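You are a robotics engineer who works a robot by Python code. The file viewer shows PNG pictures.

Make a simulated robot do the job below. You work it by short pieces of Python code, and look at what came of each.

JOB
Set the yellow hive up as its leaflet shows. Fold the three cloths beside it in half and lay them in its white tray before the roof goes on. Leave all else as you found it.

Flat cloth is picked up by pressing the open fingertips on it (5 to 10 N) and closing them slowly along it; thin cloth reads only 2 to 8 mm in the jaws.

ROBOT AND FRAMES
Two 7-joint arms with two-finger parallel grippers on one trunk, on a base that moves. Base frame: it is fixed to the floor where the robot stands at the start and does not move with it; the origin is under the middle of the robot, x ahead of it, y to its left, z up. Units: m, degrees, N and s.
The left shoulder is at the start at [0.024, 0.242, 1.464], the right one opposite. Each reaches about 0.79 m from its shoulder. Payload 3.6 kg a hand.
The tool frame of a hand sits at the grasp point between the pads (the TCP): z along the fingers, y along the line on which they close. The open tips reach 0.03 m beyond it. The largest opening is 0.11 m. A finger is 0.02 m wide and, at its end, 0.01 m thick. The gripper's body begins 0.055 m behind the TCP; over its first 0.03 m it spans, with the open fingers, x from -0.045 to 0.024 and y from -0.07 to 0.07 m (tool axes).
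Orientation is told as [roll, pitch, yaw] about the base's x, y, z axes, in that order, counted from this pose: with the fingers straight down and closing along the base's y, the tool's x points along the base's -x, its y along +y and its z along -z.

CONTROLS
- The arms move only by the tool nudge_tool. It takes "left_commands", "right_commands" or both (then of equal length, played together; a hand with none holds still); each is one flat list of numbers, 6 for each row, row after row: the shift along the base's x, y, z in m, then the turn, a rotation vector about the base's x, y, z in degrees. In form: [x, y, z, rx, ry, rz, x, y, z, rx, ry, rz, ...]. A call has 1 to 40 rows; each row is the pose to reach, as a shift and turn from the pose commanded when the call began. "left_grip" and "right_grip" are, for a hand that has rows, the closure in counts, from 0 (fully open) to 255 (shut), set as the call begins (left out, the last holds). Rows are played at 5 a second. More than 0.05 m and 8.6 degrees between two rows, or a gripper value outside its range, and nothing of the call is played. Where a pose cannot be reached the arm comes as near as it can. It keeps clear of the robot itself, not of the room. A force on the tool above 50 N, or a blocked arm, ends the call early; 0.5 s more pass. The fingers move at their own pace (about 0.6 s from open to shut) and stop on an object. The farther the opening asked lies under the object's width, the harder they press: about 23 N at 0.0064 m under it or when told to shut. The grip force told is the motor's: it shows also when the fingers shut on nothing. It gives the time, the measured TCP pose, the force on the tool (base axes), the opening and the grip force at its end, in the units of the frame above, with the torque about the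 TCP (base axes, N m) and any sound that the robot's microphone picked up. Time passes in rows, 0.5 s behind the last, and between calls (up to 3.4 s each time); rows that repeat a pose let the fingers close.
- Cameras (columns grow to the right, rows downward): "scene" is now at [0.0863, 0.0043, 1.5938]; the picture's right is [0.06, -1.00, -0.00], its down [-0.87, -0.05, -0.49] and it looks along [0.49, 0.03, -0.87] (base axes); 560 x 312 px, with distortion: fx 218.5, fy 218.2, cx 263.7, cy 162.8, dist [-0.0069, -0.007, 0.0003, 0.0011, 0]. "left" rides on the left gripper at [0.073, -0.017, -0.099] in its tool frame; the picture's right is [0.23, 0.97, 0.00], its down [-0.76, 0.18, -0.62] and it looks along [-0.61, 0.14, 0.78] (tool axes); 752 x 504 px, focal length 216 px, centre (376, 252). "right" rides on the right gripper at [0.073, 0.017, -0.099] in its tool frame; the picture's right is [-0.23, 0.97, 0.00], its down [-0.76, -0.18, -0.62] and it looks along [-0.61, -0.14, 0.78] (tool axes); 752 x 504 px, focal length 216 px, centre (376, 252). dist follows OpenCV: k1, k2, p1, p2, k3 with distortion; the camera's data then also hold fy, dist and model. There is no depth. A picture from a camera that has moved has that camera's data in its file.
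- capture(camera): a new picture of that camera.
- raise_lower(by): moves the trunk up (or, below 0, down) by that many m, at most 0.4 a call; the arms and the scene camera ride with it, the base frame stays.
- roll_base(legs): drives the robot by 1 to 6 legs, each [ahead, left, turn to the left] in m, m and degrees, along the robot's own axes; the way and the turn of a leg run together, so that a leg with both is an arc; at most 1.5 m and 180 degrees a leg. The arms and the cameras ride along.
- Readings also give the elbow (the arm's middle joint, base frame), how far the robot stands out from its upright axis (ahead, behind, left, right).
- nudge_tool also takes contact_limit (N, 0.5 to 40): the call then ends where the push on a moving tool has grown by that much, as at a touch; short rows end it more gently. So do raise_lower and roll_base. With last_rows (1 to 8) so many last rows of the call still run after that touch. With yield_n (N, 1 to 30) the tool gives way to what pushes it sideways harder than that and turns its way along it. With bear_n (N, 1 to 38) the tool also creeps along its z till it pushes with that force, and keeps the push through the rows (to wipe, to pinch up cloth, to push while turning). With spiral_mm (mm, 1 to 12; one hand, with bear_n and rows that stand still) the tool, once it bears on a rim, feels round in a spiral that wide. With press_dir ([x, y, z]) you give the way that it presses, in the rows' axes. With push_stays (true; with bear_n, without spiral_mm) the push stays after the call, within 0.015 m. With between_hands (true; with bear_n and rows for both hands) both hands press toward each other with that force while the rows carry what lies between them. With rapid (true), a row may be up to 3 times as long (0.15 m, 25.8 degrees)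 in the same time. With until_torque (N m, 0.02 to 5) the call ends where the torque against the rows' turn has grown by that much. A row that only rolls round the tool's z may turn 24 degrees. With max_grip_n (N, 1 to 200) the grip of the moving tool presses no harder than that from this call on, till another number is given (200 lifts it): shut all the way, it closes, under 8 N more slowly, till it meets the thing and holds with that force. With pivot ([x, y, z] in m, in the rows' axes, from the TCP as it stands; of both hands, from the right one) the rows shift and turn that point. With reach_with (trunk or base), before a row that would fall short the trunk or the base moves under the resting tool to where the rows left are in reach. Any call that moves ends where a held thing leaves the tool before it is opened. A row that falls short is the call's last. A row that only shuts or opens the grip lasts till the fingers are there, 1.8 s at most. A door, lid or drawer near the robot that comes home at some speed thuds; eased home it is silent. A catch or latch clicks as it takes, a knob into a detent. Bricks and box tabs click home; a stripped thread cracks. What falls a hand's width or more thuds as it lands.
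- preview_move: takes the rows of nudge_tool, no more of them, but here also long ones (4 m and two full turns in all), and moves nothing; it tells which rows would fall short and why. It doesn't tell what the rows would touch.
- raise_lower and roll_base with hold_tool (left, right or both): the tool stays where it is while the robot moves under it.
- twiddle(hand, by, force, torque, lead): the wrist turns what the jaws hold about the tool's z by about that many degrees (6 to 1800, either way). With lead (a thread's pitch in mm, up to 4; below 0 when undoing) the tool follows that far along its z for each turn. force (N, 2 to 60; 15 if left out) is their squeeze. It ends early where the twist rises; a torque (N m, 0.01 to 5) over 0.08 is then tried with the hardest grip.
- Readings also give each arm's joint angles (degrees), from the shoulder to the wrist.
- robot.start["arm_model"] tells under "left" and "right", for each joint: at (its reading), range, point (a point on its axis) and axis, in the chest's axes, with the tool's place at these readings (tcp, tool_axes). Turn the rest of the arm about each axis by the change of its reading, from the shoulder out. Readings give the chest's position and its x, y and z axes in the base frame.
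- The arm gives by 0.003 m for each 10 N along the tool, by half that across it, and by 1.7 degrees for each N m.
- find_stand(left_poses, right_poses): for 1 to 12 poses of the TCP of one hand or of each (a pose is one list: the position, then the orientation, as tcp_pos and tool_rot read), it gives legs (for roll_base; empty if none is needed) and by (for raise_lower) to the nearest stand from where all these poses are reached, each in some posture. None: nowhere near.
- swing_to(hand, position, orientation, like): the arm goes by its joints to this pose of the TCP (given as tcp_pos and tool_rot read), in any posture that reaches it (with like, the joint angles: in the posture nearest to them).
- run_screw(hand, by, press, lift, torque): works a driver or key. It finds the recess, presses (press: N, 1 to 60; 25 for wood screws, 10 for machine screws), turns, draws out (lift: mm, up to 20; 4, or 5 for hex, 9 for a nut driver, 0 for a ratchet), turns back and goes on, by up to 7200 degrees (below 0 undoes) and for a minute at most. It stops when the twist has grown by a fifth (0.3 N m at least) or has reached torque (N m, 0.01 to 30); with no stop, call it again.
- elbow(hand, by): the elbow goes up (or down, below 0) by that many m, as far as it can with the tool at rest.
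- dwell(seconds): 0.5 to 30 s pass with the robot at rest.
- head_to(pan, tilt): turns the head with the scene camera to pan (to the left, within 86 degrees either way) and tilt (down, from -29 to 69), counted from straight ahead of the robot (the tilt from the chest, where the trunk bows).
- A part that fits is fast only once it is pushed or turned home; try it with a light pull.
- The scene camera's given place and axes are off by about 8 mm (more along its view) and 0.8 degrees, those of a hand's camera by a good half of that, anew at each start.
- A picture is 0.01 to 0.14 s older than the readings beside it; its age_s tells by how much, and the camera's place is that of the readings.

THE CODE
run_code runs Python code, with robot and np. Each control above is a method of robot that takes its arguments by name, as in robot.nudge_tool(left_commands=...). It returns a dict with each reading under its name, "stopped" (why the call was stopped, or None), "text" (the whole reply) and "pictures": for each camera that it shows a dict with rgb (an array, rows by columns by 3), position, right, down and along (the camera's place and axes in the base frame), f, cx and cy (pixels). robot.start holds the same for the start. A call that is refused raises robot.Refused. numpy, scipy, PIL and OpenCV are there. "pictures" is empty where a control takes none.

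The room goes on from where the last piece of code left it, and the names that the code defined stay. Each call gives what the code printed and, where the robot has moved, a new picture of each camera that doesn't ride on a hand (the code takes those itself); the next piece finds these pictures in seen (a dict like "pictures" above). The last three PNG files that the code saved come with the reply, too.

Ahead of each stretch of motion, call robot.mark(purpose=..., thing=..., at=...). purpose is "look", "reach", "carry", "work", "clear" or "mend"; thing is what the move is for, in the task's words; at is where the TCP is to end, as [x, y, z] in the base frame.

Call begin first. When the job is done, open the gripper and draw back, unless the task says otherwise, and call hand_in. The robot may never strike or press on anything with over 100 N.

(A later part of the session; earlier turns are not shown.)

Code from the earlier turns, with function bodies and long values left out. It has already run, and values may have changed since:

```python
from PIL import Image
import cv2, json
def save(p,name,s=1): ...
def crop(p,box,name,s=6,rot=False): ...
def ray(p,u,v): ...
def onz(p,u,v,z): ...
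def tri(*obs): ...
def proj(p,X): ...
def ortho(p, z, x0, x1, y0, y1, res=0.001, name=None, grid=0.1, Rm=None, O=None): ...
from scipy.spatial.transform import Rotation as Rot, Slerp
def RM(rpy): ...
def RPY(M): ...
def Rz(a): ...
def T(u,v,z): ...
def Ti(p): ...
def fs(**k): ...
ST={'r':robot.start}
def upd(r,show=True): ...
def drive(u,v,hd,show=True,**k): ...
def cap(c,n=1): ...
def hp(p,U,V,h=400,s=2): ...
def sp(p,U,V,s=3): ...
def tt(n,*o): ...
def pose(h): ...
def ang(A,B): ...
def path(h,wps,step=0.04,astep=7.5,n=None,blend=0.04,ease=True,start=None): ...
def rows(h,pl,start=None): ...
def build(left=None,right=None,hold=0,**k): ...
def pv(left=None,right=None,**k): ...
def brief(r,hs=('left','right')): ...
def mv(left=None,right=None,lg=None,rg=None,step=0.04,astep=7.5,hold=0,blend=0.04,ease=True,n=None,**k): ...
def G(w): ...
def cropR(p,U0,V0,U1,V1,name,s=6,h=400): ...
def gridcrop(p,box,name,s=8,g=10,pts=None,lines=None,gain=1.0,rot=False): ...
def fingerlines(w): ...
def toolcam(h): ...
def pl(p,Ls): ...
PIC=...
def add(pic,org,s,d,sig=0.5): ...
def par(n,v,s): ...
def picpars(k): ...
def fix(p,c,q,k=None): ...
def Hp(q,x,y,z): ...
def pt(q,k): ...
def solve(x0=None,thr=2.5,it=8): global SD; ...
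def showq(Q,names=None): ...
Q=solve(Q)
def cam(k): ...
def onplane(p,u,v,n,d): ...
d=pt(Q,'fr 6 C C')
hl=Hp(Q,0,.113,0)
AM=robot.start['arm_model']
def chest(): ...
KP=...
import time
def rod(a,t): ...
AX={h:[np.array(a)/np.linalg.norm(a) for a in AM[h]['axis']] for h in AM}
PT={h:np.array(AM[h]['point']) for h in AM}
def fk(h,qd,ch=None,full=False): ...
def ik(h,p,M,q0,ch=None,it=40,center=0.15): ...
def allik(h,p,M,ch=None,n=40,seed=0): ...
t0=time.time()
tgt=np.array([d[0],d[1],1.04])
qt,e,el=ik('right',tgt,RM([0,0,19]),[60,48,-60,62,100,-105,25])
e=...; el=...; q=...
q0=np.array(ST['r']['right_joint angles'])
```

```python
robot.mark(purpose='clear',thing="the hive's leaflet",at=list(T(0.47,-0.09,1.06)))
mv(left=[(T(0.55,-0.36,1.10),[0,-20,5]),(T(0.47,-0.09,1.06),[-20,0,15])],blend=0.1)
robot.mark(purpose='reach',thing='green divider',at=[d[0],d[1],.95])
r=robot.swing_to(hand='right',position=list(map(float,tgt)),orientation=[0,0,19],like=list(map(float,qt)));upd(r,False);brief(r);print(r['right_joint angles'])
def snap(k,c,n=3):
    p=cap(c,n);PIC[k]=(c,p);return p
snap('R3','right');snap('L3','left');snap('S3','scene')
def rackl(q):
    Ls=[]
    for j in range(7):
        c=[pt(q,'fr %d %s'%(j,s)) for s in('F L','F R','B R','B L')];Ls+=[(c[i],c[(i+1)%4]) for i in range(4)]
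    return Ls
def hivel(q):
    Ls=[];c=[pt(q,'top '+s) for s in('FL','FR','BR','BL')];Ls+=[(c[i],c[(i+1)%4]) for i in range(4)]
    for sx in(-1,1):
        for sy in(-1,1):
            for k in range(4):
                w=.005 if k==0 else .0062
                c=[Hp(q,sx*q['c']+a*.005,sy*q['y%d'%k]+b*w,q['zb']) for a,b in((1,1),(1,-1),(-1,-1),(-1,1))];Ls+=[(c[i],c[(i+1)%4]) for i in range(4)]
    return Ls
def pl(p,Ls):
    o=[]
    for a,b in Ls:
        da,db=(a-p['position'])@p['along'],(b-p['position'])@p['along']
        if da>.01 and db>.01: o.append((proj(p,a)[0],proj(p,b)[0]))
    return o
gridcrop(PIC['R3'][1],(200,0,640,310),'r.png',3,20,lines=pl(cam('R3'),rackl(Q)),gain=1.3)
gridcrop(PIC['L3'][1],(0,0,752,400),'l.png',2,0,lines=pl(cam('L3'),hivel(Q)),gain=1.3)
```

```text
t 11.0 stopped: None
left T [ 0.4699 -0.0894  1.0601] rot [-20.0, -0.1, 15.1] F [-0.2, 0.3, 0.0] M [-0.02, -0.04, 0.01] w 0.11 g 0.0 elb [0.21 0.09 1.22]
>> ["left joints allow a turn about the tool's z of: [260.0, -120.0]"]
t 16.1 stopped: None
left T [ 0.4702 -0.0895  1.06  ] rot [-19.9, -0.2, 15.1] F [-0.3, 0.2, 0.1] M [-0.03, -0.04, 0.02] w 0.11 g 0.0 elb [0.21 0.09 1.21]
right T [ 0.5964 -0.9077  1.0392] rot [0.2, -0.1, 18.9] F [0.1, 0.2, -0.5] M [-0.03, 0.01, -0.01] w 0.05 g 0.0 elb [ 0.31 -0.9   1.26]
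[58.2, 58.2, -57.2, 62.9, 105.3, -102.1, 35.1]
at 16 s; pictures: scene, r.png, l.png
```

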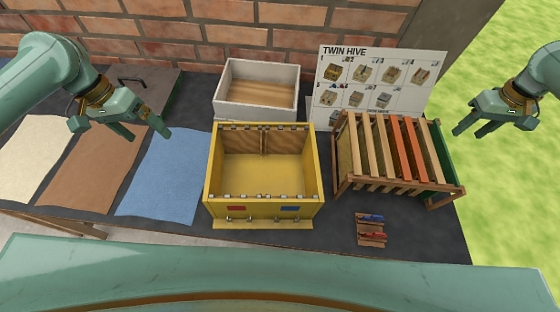

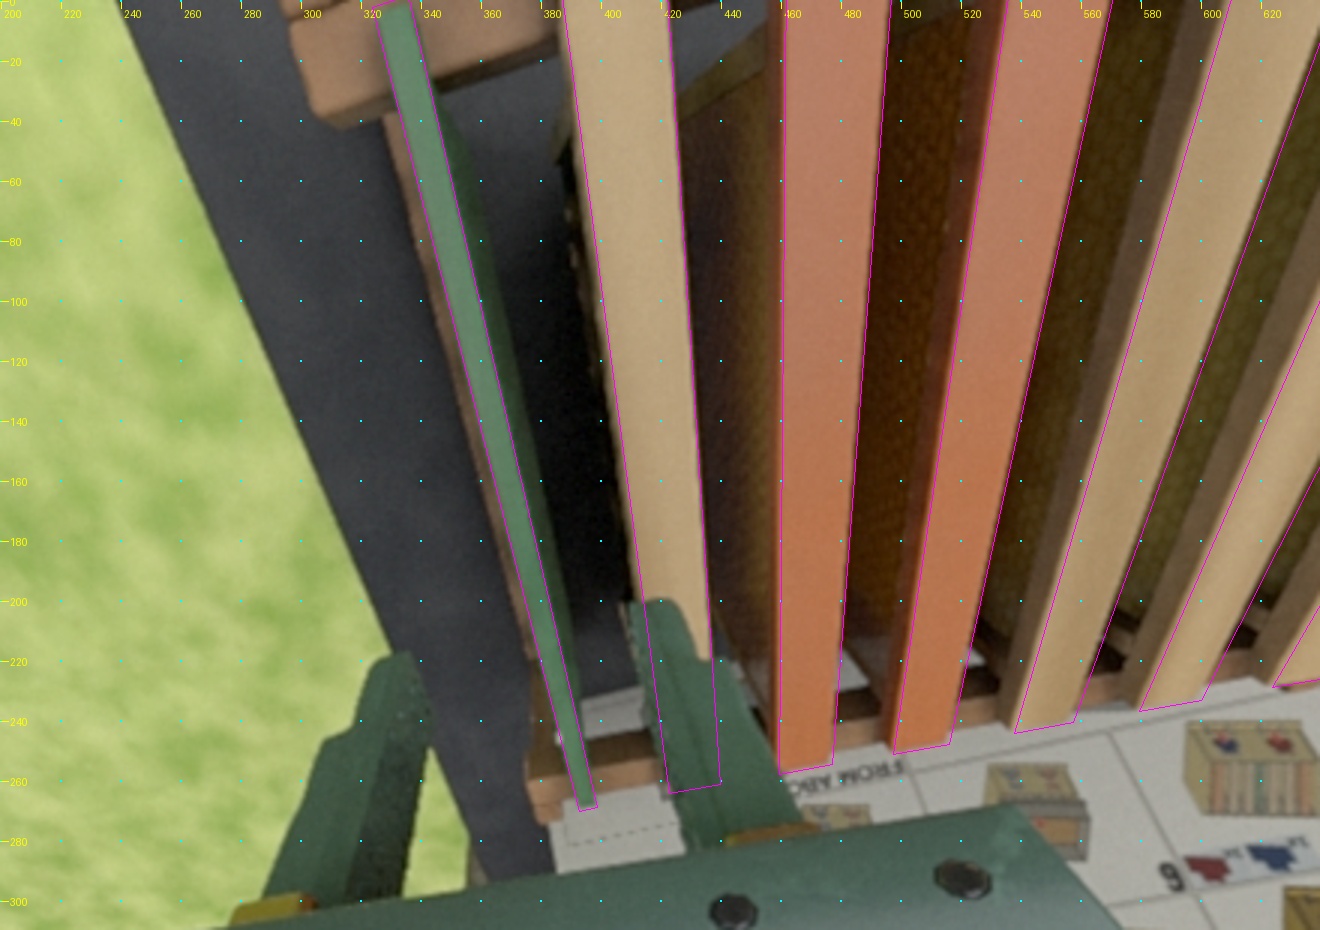

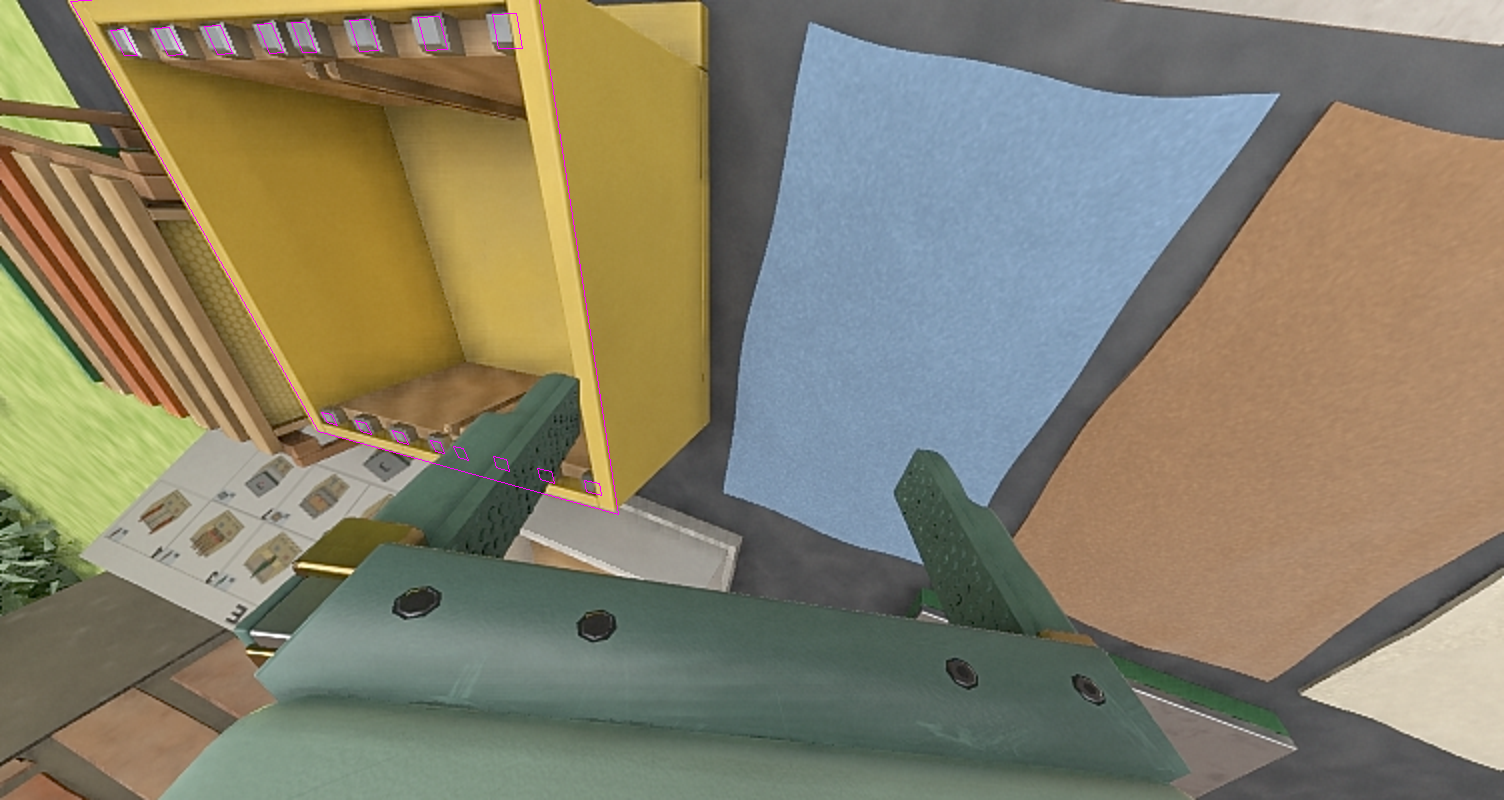

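```python
CMD={'right':(tgt.copy(),RM([0,0,19])),'left':(T(0.47,-0.09,1.06),RM([-20,0,15]))}
def meas(h):
    r=ST['r'];return np.array(r[h+'_tcp_pos']),RM(r[h+'_tool_rot'])
def pose(h):
    p,M=meas(h);c=CMD.get(h)
    if c is not None and np.linalg.norm(c[0]-p)<0.008 and ang(c[1],M)<3: return c[0].copy(),c[1].copy()
    return p,M
def mv(left=None,right=None,lg=None,rg=None,step=0.04,astep=7.5,hold=0,blend=0.04,ease=True,n=None,quiet=False,**k):
    a=build(left,right,hold=hold,step=step,astep=astep,blend=blend,ease=ease,n=n)
    end={}
    for h in('left','right'):
        if h+'_commands' in a:
            p0,M0=pose(h);l=a[h+'_commands'][-6:];end[h]=(p0+l[:3],Rot.from_rotvec(l[3:],degrees=True).as_matrix()@M0)
    if lg is not None: a['left_grip']=int(lg)
    if rg is not None: a['right_grip']=int(rg)
    r=robot.nudge_tool(**a,**k);upd(r,False)
    for h in end: CMD[h]=end[h] if r.get('stopped') is None and not any(x in k for x in('yield_n','bear_n','pivot')) else None
    if not quiet or r.get('stopped'): brief(r,list(end))
    return r
def grip(h,c,rows_=1,**k):
    r=robot.nudge_tool(**{h+'_commands':[0]*6*rows_,h+'_grip':int(c)},**k);upd(r,False);brief(r,[h]);return r
robot.mark(purpose='reach',thing='green divider',at=[d[0],d[1],.948])
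mv(right=[([d[0],d[1],.948],[0,0,19])],rg=G(0.028),step=0.025)
grip('right',255)
snap('R4','right');snap('S4','scene')
gridcrop(PIC['R4'][1],(200,0,640,310),'r.png',3,20,gain=1.3)
```

```text
t 17.6 stopped: None
right T [ 0.5958 -0.9081  0.9474] rot [0.1, -0.1, 18.9] F [0.2, -0.3, 0.1] M [0.04, 0.04, 0.0] w 0.028 g 0.0 elb [ 0.32 -0.87  1.23]
>> ["right joints allow a turn about the tool's z of: [150.0, -190.0]"]
t 18.1 stopped: None
right T [ 0.5953 -0.9083  0.9479] rot [0.1, -0.1, 18.9] F [-0.5, -0.1, 1.2] M [0.0, 0.06, 0.02] w 0.0076 g 23.1 elb [ 0.32 -0.87  1.23]
>> ['left_mean force: [-0.18, 0.31, 0.14]', 'right_mean force: [0.27, 0.18, 0.04]', "right joints allow a turn about the tool's z of: [150.0, -190.0]"]
at 18 s; pictures: scene, r.png
```

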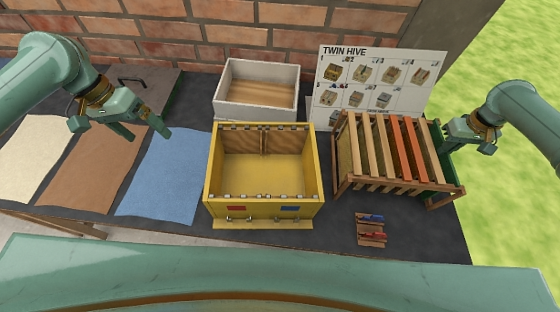

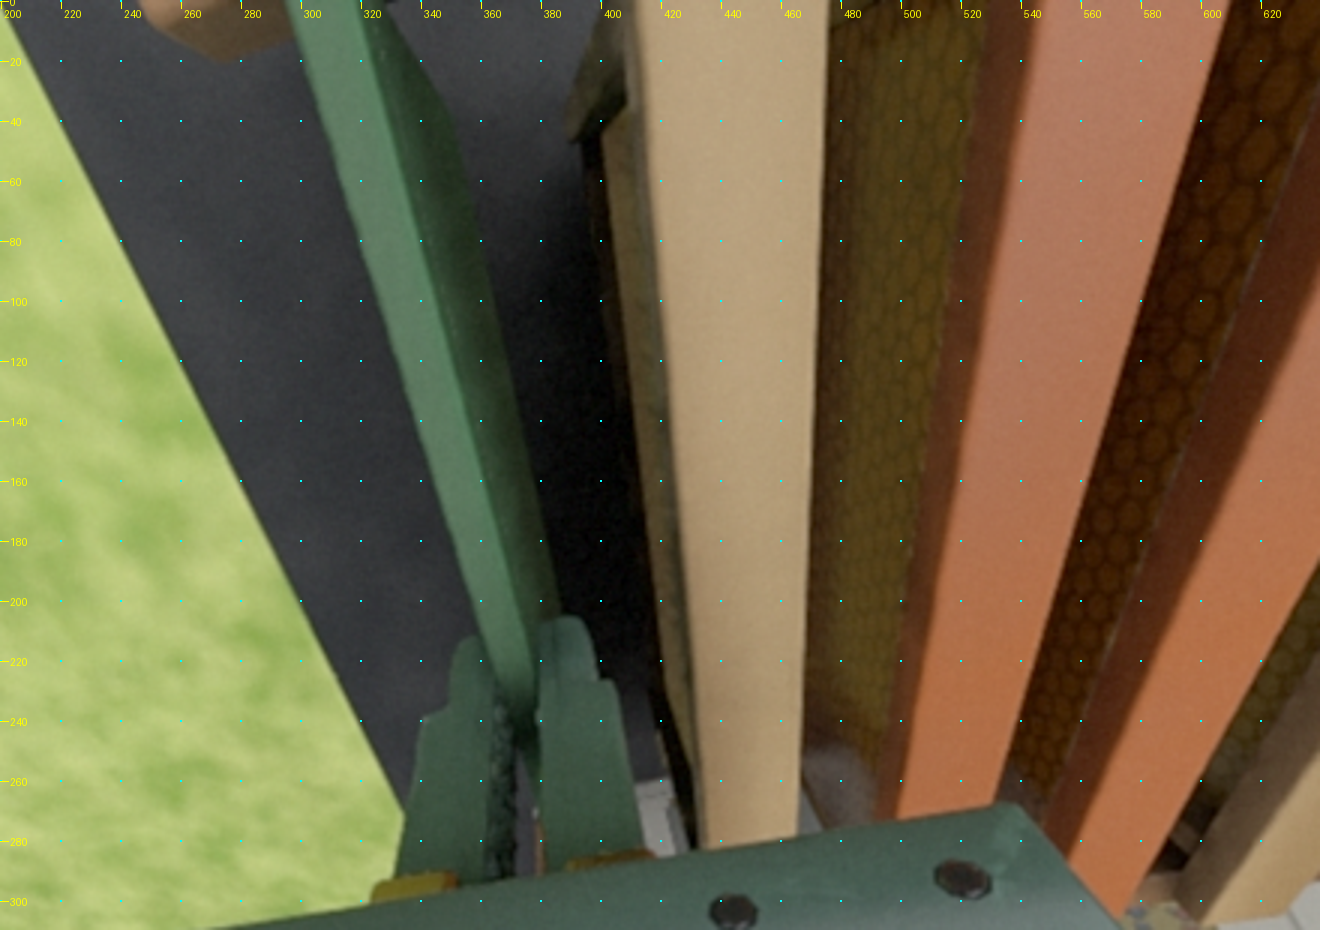

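```python
HY=Q['hyaw'];hc=Hp(Q,0,0,0)
robot.mark(purpose='carry',thing='green divider',at=[hc[0],hc[1],.95])
W=[([d[0],d[1],1.15],[0,0,19]),([hc[0],hc[1],1.135],[0,0,HY]),([hc[0],hc[1],1.122],None)]
pv(right=W,blend=0.025)
mv(right=W,blend=0.025,step=0.035)
print(ST['r']['right_joint angles'])
snap('R5','right');snap('S5','scene');snap('L5','left')
def box(p,M,ext):
    (x0,x1),(y0,y1),(z0,z1)=ext
    c=lambda i,j,k:p+M@np.array([(x0,x1)[i],(y0,y1)[j],(z0,z1)[k]])
    Ls=[]
    for a in(0,1):
        for b in(0,1): Ls+=[(c(0,a,b),c(1,a,b)),(c(a,0,b),c(a,1,b)),(c(a,b,0),c(a,b,1))]
    return Ls
gridcrop(PIC['R5'][1],(150,0,640,310),'r.png',3,20,lines=pl(cam('R5'),hivel(Q)),gain=1.3)
gridcrop(PIC['L5'][1],(0,0,330,300),'l.png',4,20,gain=1.3)
gridcrop(PIC['S5'][1],(190,60,340,240),'s.png',6,10,gain=1.3)
```

```text
every row is in reach
t 23.9 stopped: None
right T [ 0.4978 -0.3769  1.122 ] rot [-0.2, 0.2, 25.3] F [0.1, 0.0, -1.6] M [-0.01, 0.01, 0.0] w 0.0077 g 22.6 elb [ 0.44 -0.66  1.28]
>> ["right joints allow a turn about the tool's z of: [110.0, -310.0]"]
[78.1, 9.0, -81.0, 91.8, 117.3, -120.1, 118.3]
at 24 s; pictures: scene, r.png, l.png, s.png
```

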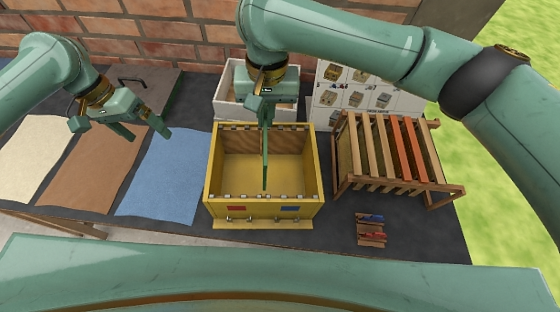

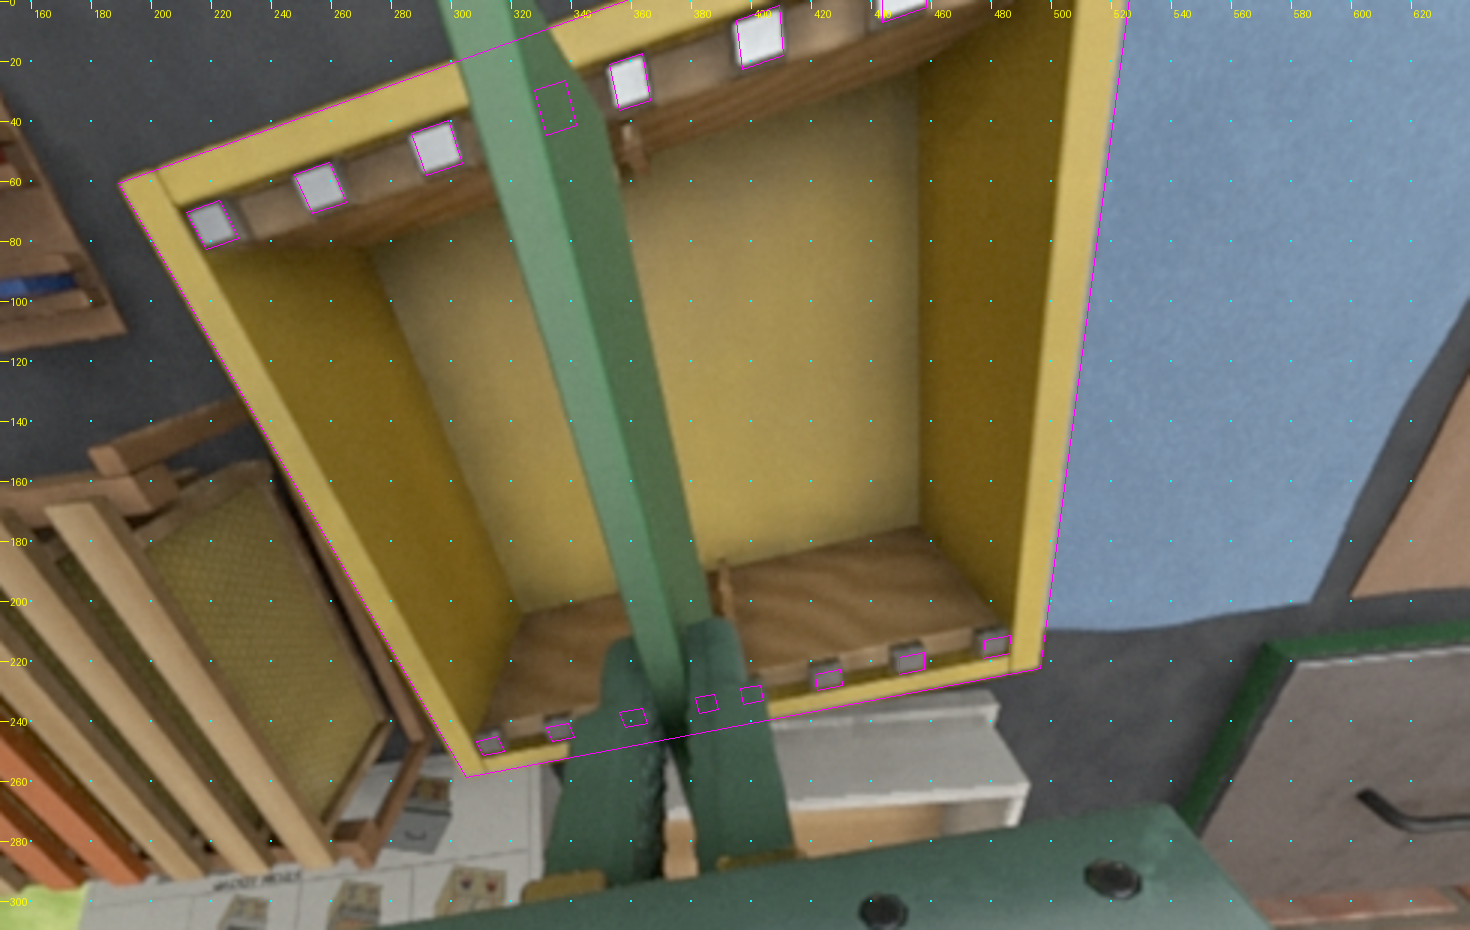

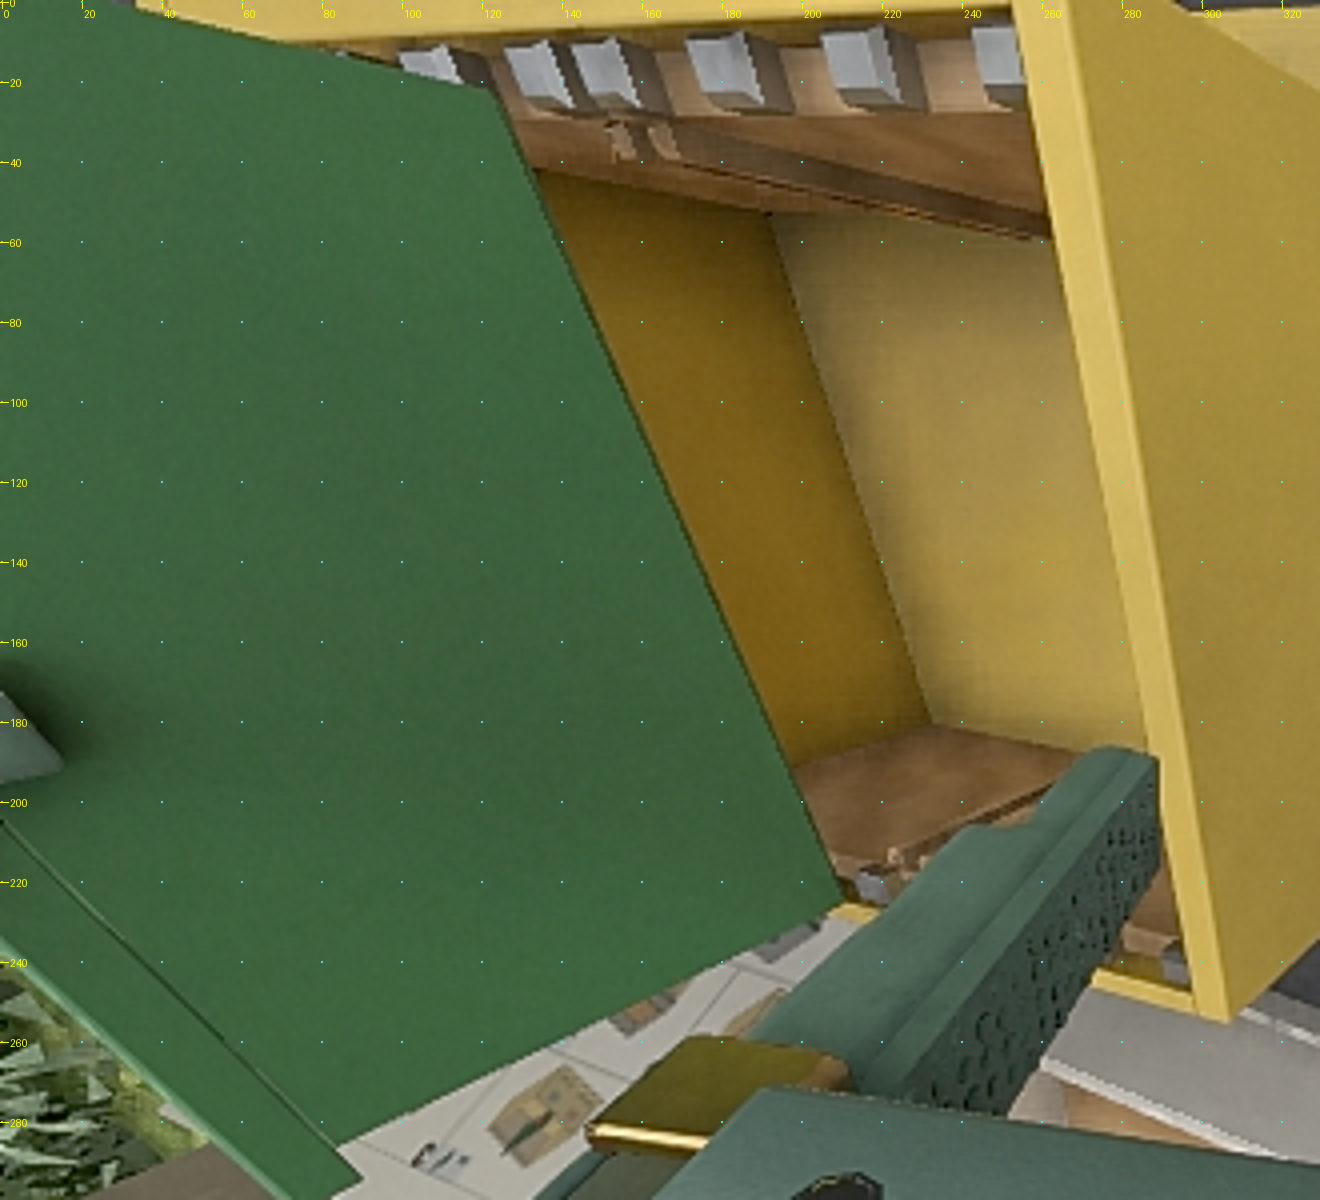

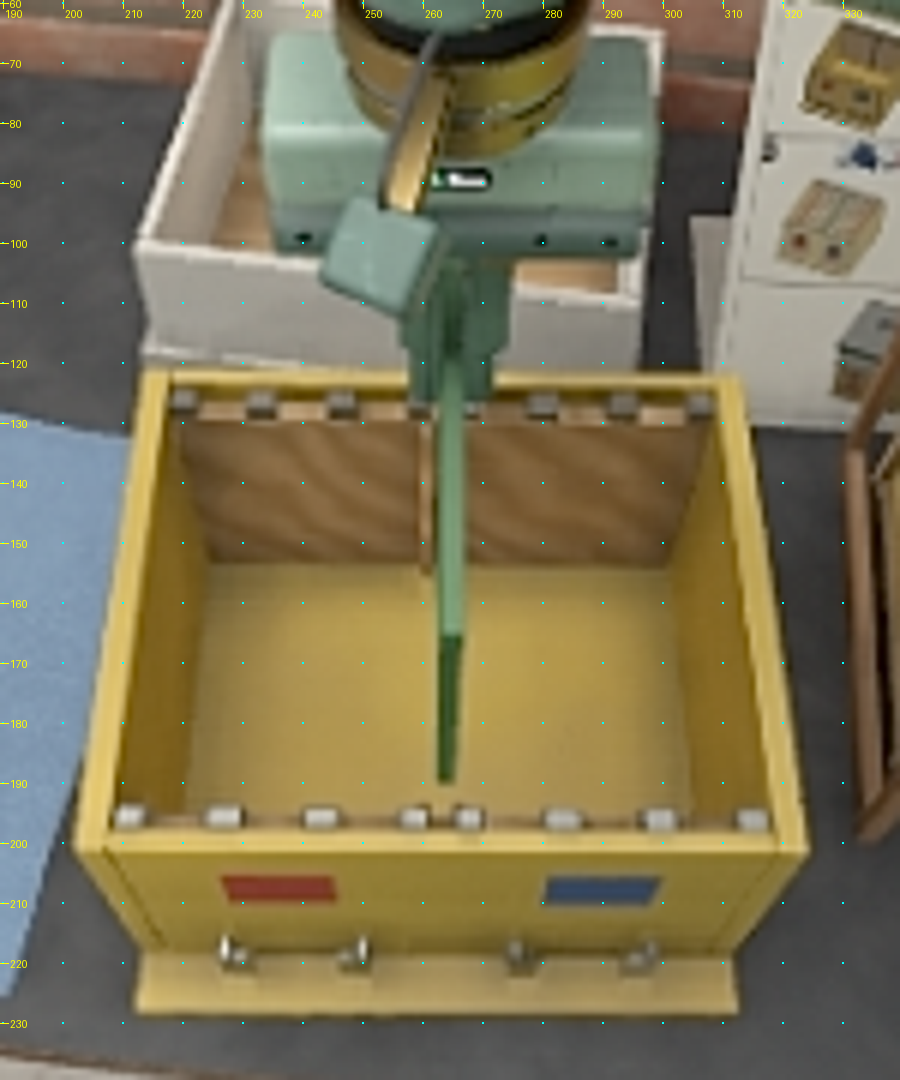

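```python
for k in('R5','L5','S5'): picpars(k)
add('R5',(150,0),3,{'top FR':(119,182),'top BR':(467,777),'top BL':(1041,668),'blk F R 3':(211,223),'blk F R 2':(319,187),'blk F R 1':(436,148),'blk F L 0':(628,81),'blk F L 1':(759,37),'blk B R 3':(490,744),'blk B R 2':(559,732),'blk B L 1':(828,678),'blk B L 2':(909,662),'blk B L 3':(993,645),'floor R':(523,613),'floor L':(918,526)},0.6)
add('L5',(0,0),4,{'blk F R 0':(535,70),'blk F L 0':(603,68),'blk F L 1':(723,64),'blk F L 2':(856,60),'top BL':(1229,1023),'floor R':(932,722),'blk B R 0':(873,886)},0.6)
add('L5',(0,0),2,{'top BR':(318,430),'blk F R 1':(216,40),'blk F R 2':(168,42),'blk F R 3':(124,43),'blk B R 3':(328,417),'blk B R 2':(363,426),'blk B R 1':(400,435)},0.8)
add('S5',(190,60),6,{'top FL':(73,850),'top FR':(810,852),'top BR':(739,375),'top BL':(143,368),'blk F L 3':(128,816),'blk F L 2':(223,816),'blk F L 1':(320,817),'blk F L 0':(413,817),'blk F R 0':(467,818),'blk F R 1':(562,818),'blk F R 2':(658,819),'blk F R 3':(753,820),'floor L':(206,563),'floor R':(668,565),'blk B L 3':(183,399),'blk B L 2':(261,400)})
Q=solve(Q)
for k in('R5','L5','S5'): print(k,[round(Q['p%s%d'%(k,i)]*1000,1) for i in range(3)],[round(Q['q%s%d'%(k,i)],2) for i in range(3)])
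showq(Q,'hx hy zt hyaw a b c g bi zf y0 y1 y2 y3'.split())
def Hi(p): return Rz(Q['hyaw']).T@(np.array(p)-[Q['hx'],Q['hy'],0])
def cp_(k,org,s,X,Y): return (cam(k),org[0]+X/s-.5,org[1]+Y/s-.5)
X,e=tri(cp_('R5',(150,0),3,597,98),cp_('L5',(0,0),4,488,92),cp_('S5',(190,60),6,437,783));print('near bottom left',Hi(X),e)
hn=Rz(Q['hyaw'])@np.array([0,1,0])
print('far bottom',Hi(onplane(*cp_('L5',(0,0),4,842,903),hn,hn@X)),'far lug',Hi(onplane(*cp_('L5',(0,0),4,362,1182),hn,hn@X)),Hi(onplane(*cp_('L5',(0,0),4,333,1146),hn,hn@X)))
for a in[(606,118),(712,612)]: print('edge',Hi(onz(*cp_('R5',(150,0),3,*a),X[2])))
print('tcp',Hi(meas('right')[0]))
```

```text
rms 0.5694837442533215
R5 [0.2, -0.4, 0.6] [0.05, 0.04, 0.04]
L5 [0.1, 2.0, 1.0] [-0.01, -0.05, -0.07]
S5 [-0.2, -0.0, -0.5] [-0.02, 0.01, -0.01]
hx 0.5926±0.0010, hy -0.1947±0.0009, zt 0.9470±0.0013, hyaw 25.4399±0.1198, a 0.1285±0.0005, b 0.1531±0.0005, c 0.1130±0.0004, g 0.1086±0.0008, bi 0.1404±0.0007, zf 0.7918±0.0018, y0 0.0118±0.0002, y1 0.0513±0.0003, y2 0.0922±0.0004, y3 0.1325±0.0005
near bottom left [-0.1066  0.0024  0.9654] [0.0023, 0.0018, 0.0008]
far bottom [0.1057 0.0024 0.9652] far lug [0.1186 0.0024 1.1026] [0.1067 0.0024 1.1017]
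edge [-0.1045  0.004   0.9654]
edge [0.0529 0.0029 0.9654]
tcp [0.0009 0.     1.122 ]
at 24 s; pictures: none, as the robot has not moved
```

```python
def HP(x,y,z): return Hp(Q,x,y,z)
HY=Q['hyaw']
p0=pose('right')[0];p1=p0+Rz(HY)@[0.0002,0.0007,0]
r=mv(right=[([p1[0],p1[1],1.11],None),([p1[0],p1[1],.946],None)],step=0.012,blend=0.005,contact_limit=4)
snap('R6','right');snap('S6','scene');snap('L6','left')
gridcrop(PIC['L6'][1],(0,0,330,300),'l.png',4,20,gain=1.3)
gridcrop(PIC['S6'][1],(190,90,340,240),'s.png',6,10,gain=1.3)
```

```text
t 31.5 stopped: stopped in row 16 (right hand): the force on the tool changed by as much as was asked; the commanded pose now lies on the row's line, as far along as the tool got
right T [ 0.4975 -0.376   0.9542] rot [-0.2, 0.2, 25.4] F [-0.5, 0.1, -1.3] M [-0.03, 0.08, 0.03] w 0.0077 g 22.3 elb [ 0.39 -0.64  1.18]
>> ["right joints allow a turn about the tool's z of: [70.0, -270.0]", "stopped in row 16 (right hand): the force on the tool changed by as much as was asked; the commanded pose now lies on the row's line, as far along as the tool got"]
at 32 s; pictures: scene, l.png, s.png
```

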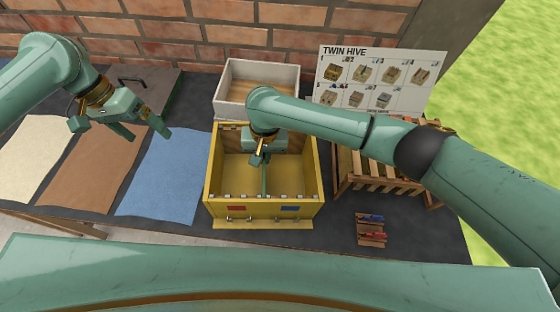

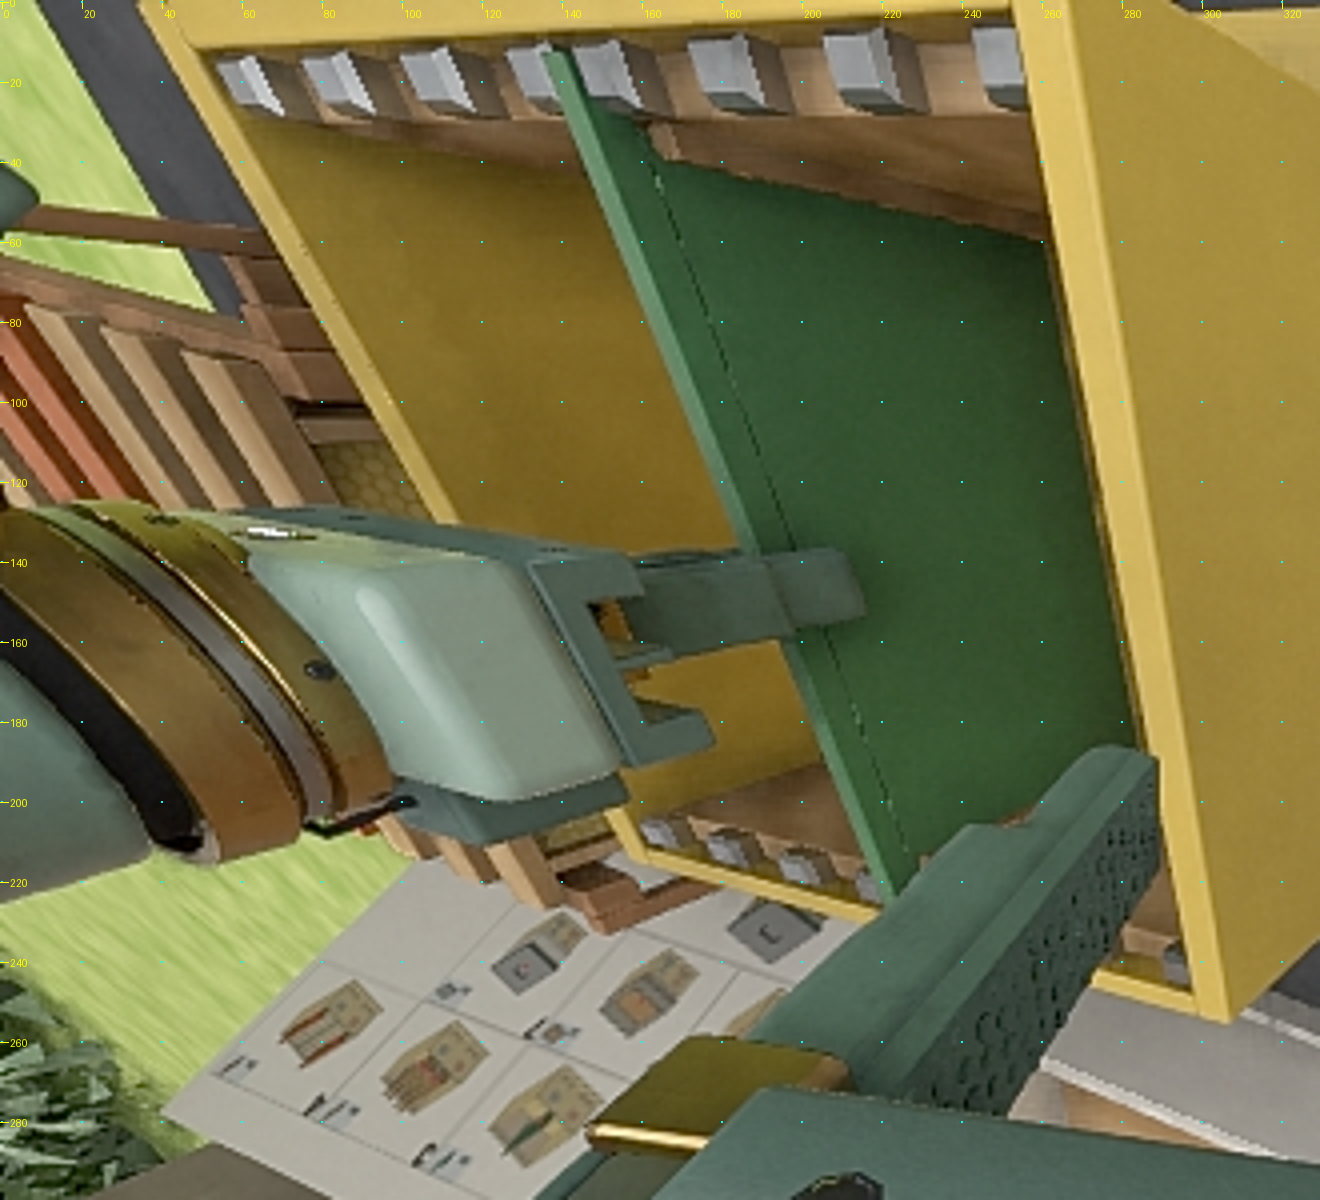

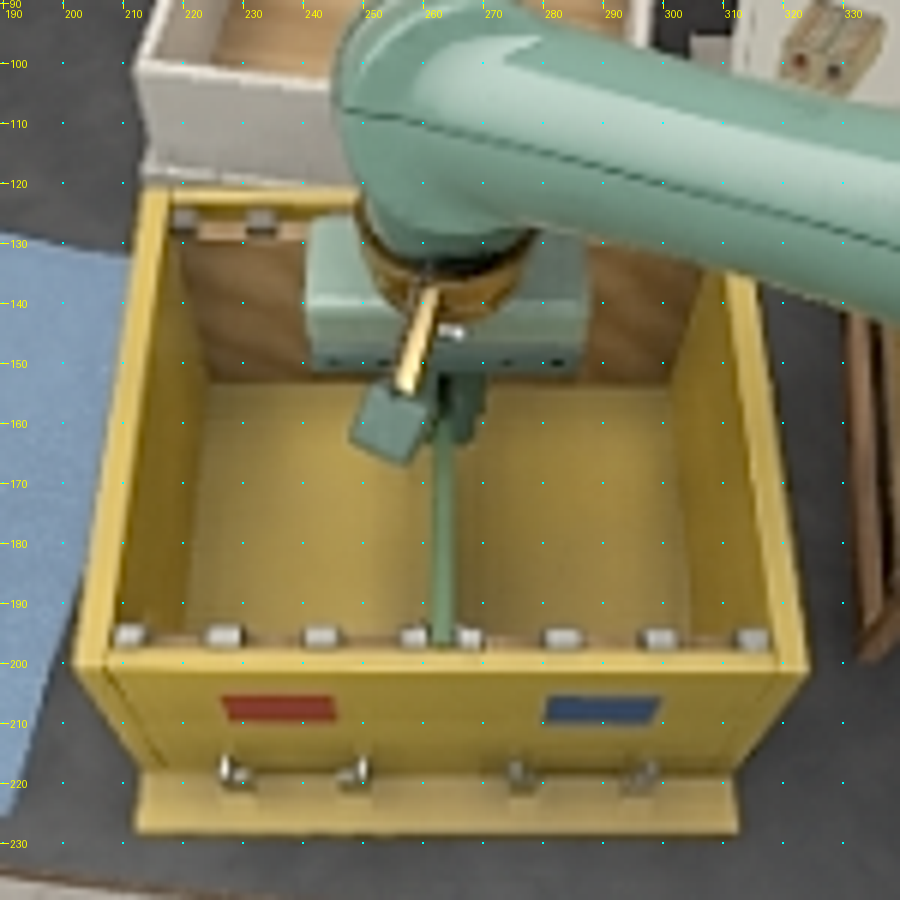

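```python
hx_=Rz(HY)@np.array([1,0,0])
print('ledge',Hi(onplane(*cp_('L5',(0,0),4,950,113),hx_,hx_@HP(-Q['g'],0,0))),Hi(onplane(*cp_('L1',(275,205),8,480,492),hx_,hx_@HP(Q['g'],0,0))))
def relmove(h,g,wps,wait=2,**k):
    """open (or set) the grip, wait a moment, then follow the path in the same call"""
    p0,M0=pose(h);pl_=[(p0,M0)]*wait+path(h,wps,**k)
    r=robot.nudge_tool(**{h+'_commands':rows(h,pl_),h+'_grip':int(g)});upd(r,False)
    CMD[h]=pl_[-1] if r.get('stopped') is None else None
    brief(r,[h]);return r
def to_frame(j,wopen=0.031):
    f=pt(Q,'fr %d C C'%j);p=pose('right')[0]
    robot.mark(purpose='reach',thing=('orange' if j in(3,4) else 'pale')+' frame',at=[f[0],f[1],.954])
    relmove('right',G(wopen),[([p[0],p[1],1.03],None),([f[0],f[1],1.03],[0,0,19]),([f[0],f[1],1.0],None)],blend=0.035,step=0.035)
    return f
f=to_frame(0)
snap('R7','right');snap('S7','scene');snap('L7','left')
gridcrop(PIC['R7'][1],(150,0,640,310),'r.png',3,20,lines=pl(cam('R7'),rackl(Q)),gain=1.3)
gridcrop(PIC['S7'][1],(190,90,340,240),'s.png',6,10,gain=1.3)
```

```text
ledge [-0.1086  0.0954  0.9237] [ 0.1086 -0.0748  0.9293]
t 35.8 stopped: None
right T [ 0.5964 -0.6386  1.0002] rot [0.2, 0.0, 19.0] F [0.4, 0.3, 0.0] M [-0.05, 0.04, 0.0] w 0.0307 g 0.0 elb [ 0.37 -0.82  1.23]
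>> ["right joints allow a turn about the tool's z of: [100.0, -240.0]"]
at 36 s; pictures: scene, r.png, s.png
```

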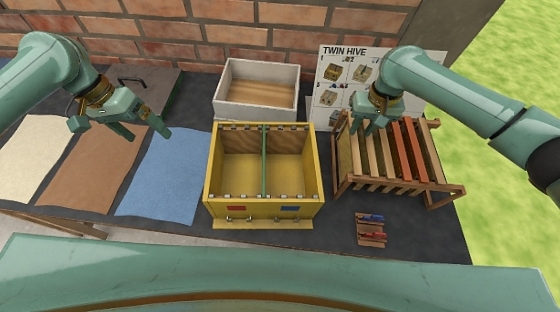

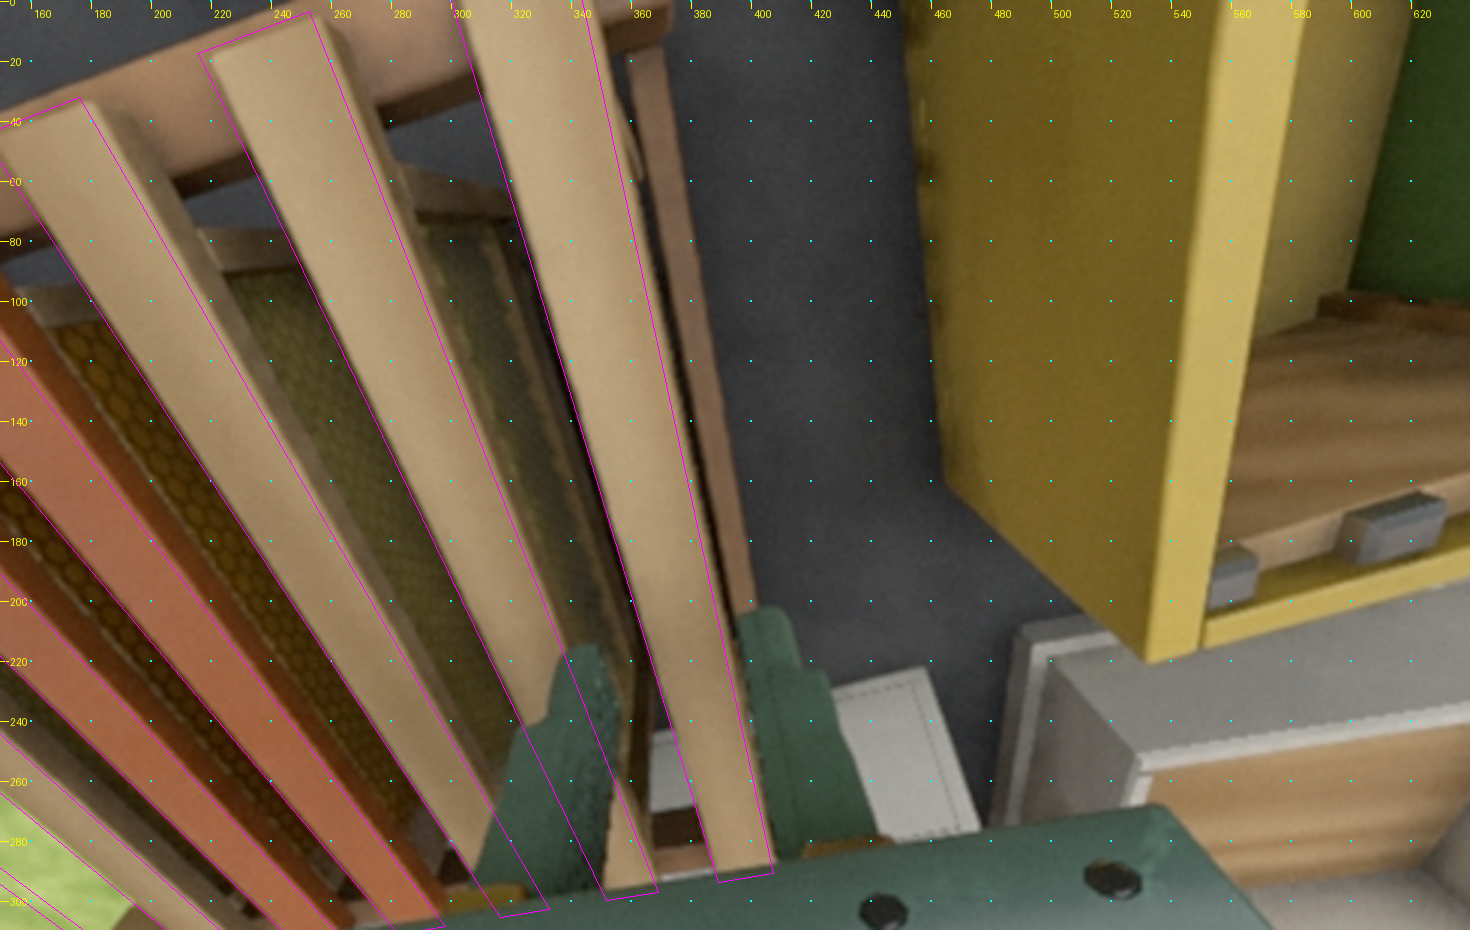

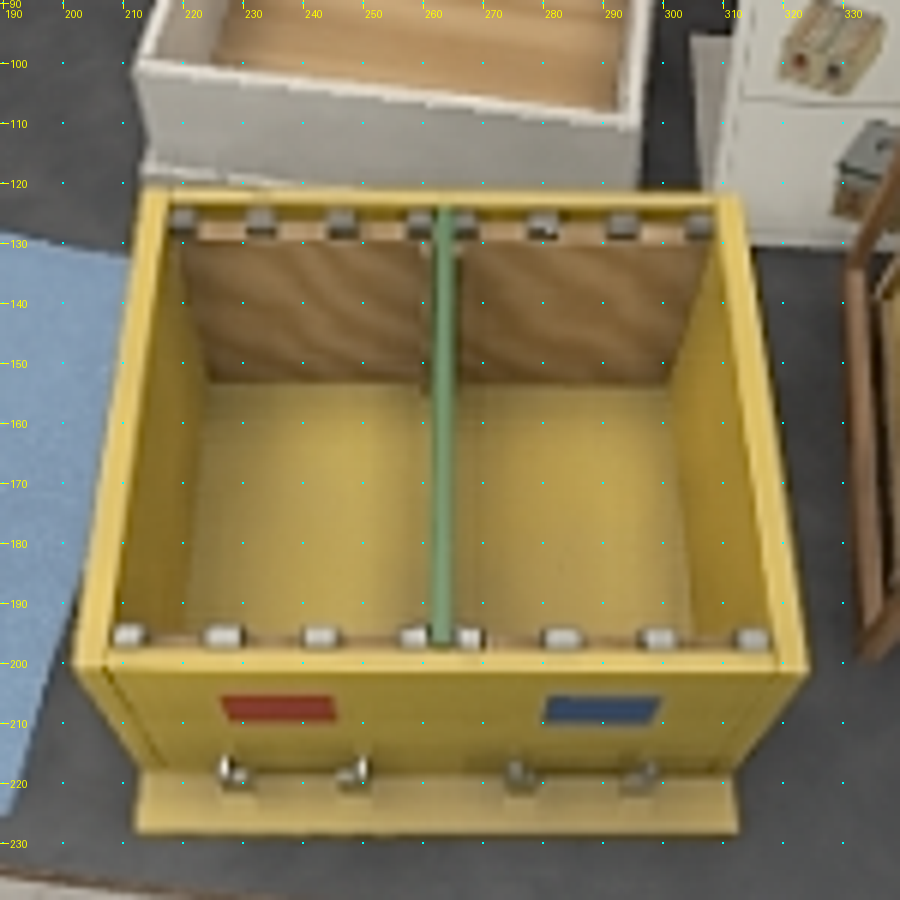

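```python
def slot(k): # k=+-1..3, + is left
    a=abs(k);e=[Q['y0']+.005,Q['y1']-.0062,Q['y1']+.0062,Q['y2']-.0062,Q['y2']+.0062,Q['y3']-.0055]
    return np.sign(k)*(e[2*a-2]+e[2*a-1])/2
print([slot(k) for k in(1,2,3)])
def pick_frame(f,k,dv=0.0,dy=0.0,dx=0.0):
    g=f+T(0,dv,0)
    mv(right=[([g[0],g[1],.954],[0,0,19])],step=0.02,quiet=True)
    grip('right',255)
    s=HP(dx,slot(k)+dy,0)
    robot.mark(purpose='carry',thing='frame',at=[s[0],s[1],.958])
    mv(right=[([g[0],g[1],1.145],None),([s[0],s[1],1.13],[0,0,HY]),([s[0],s[1],1.112],None)],blend=0.025,step=0.035)
pick_frame(f,-1,dv=0.0008)
snap('R8','right');snap('S8','scene');snap('L8','left')
a=Image.new('RGB',(1200,480))
for i,k in enumerate(['L6','L7']):
    gridcrop(PIC[k][1],(115,0,190,60),'t.png',8,10,gain=1.3);a.paste(Image.open('t.png'),(600*i,0))
a.save('a.png')
gridcrop(PIC['R8'][1],(150,0,640,310),'r.png',3,20,lines=pl(cam('R8'),hivel(Q)),gain=1.3)
def camL(k): return fix(PIC[k][1],'left',Q,'L5')
gridcrop(PIC['L8'][1],(0,0,330,300),'l.png',4,20,gain=1.3)
```

```text
[np.float64(0.030995724932077685), np.float64(0.07178802270559785), np.float64(0.11271189062439338)]
t 37.6 stopped: None
right T [ 0.596  -0.6375  0.9542] rot [0.3, 0.0, 19.0] F [1.3, 0.1, 1.4] M [0.04, 0.02, 0.02] w 0.0213 g 23.3 elb [ 0.36 -0.8   1.2 ]
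>> ['left_mean force: [-0.09, 0.34, 0.22]', 'right_mean force: [0.77, 0.09, 0.74]', "right joints allow a turn about the tool's z of: [100.0, -240.0]"]
t 41.0 stopped: None
right T [ 0.5016 -0.4078  1.1121] rot [0.3, -0.1, 25.4] F [0.0, -0.1, -0.9] M [0.0, -0.02, 0.0] w 0.0213 g 23.2 elb [ 0.44 -0.69  1.28]
>> ["right joints allow a turn about the tool's z of: [100.0, -310.0]"]
at 41 s; pictures: scene, a.png, r.png, l.png
```

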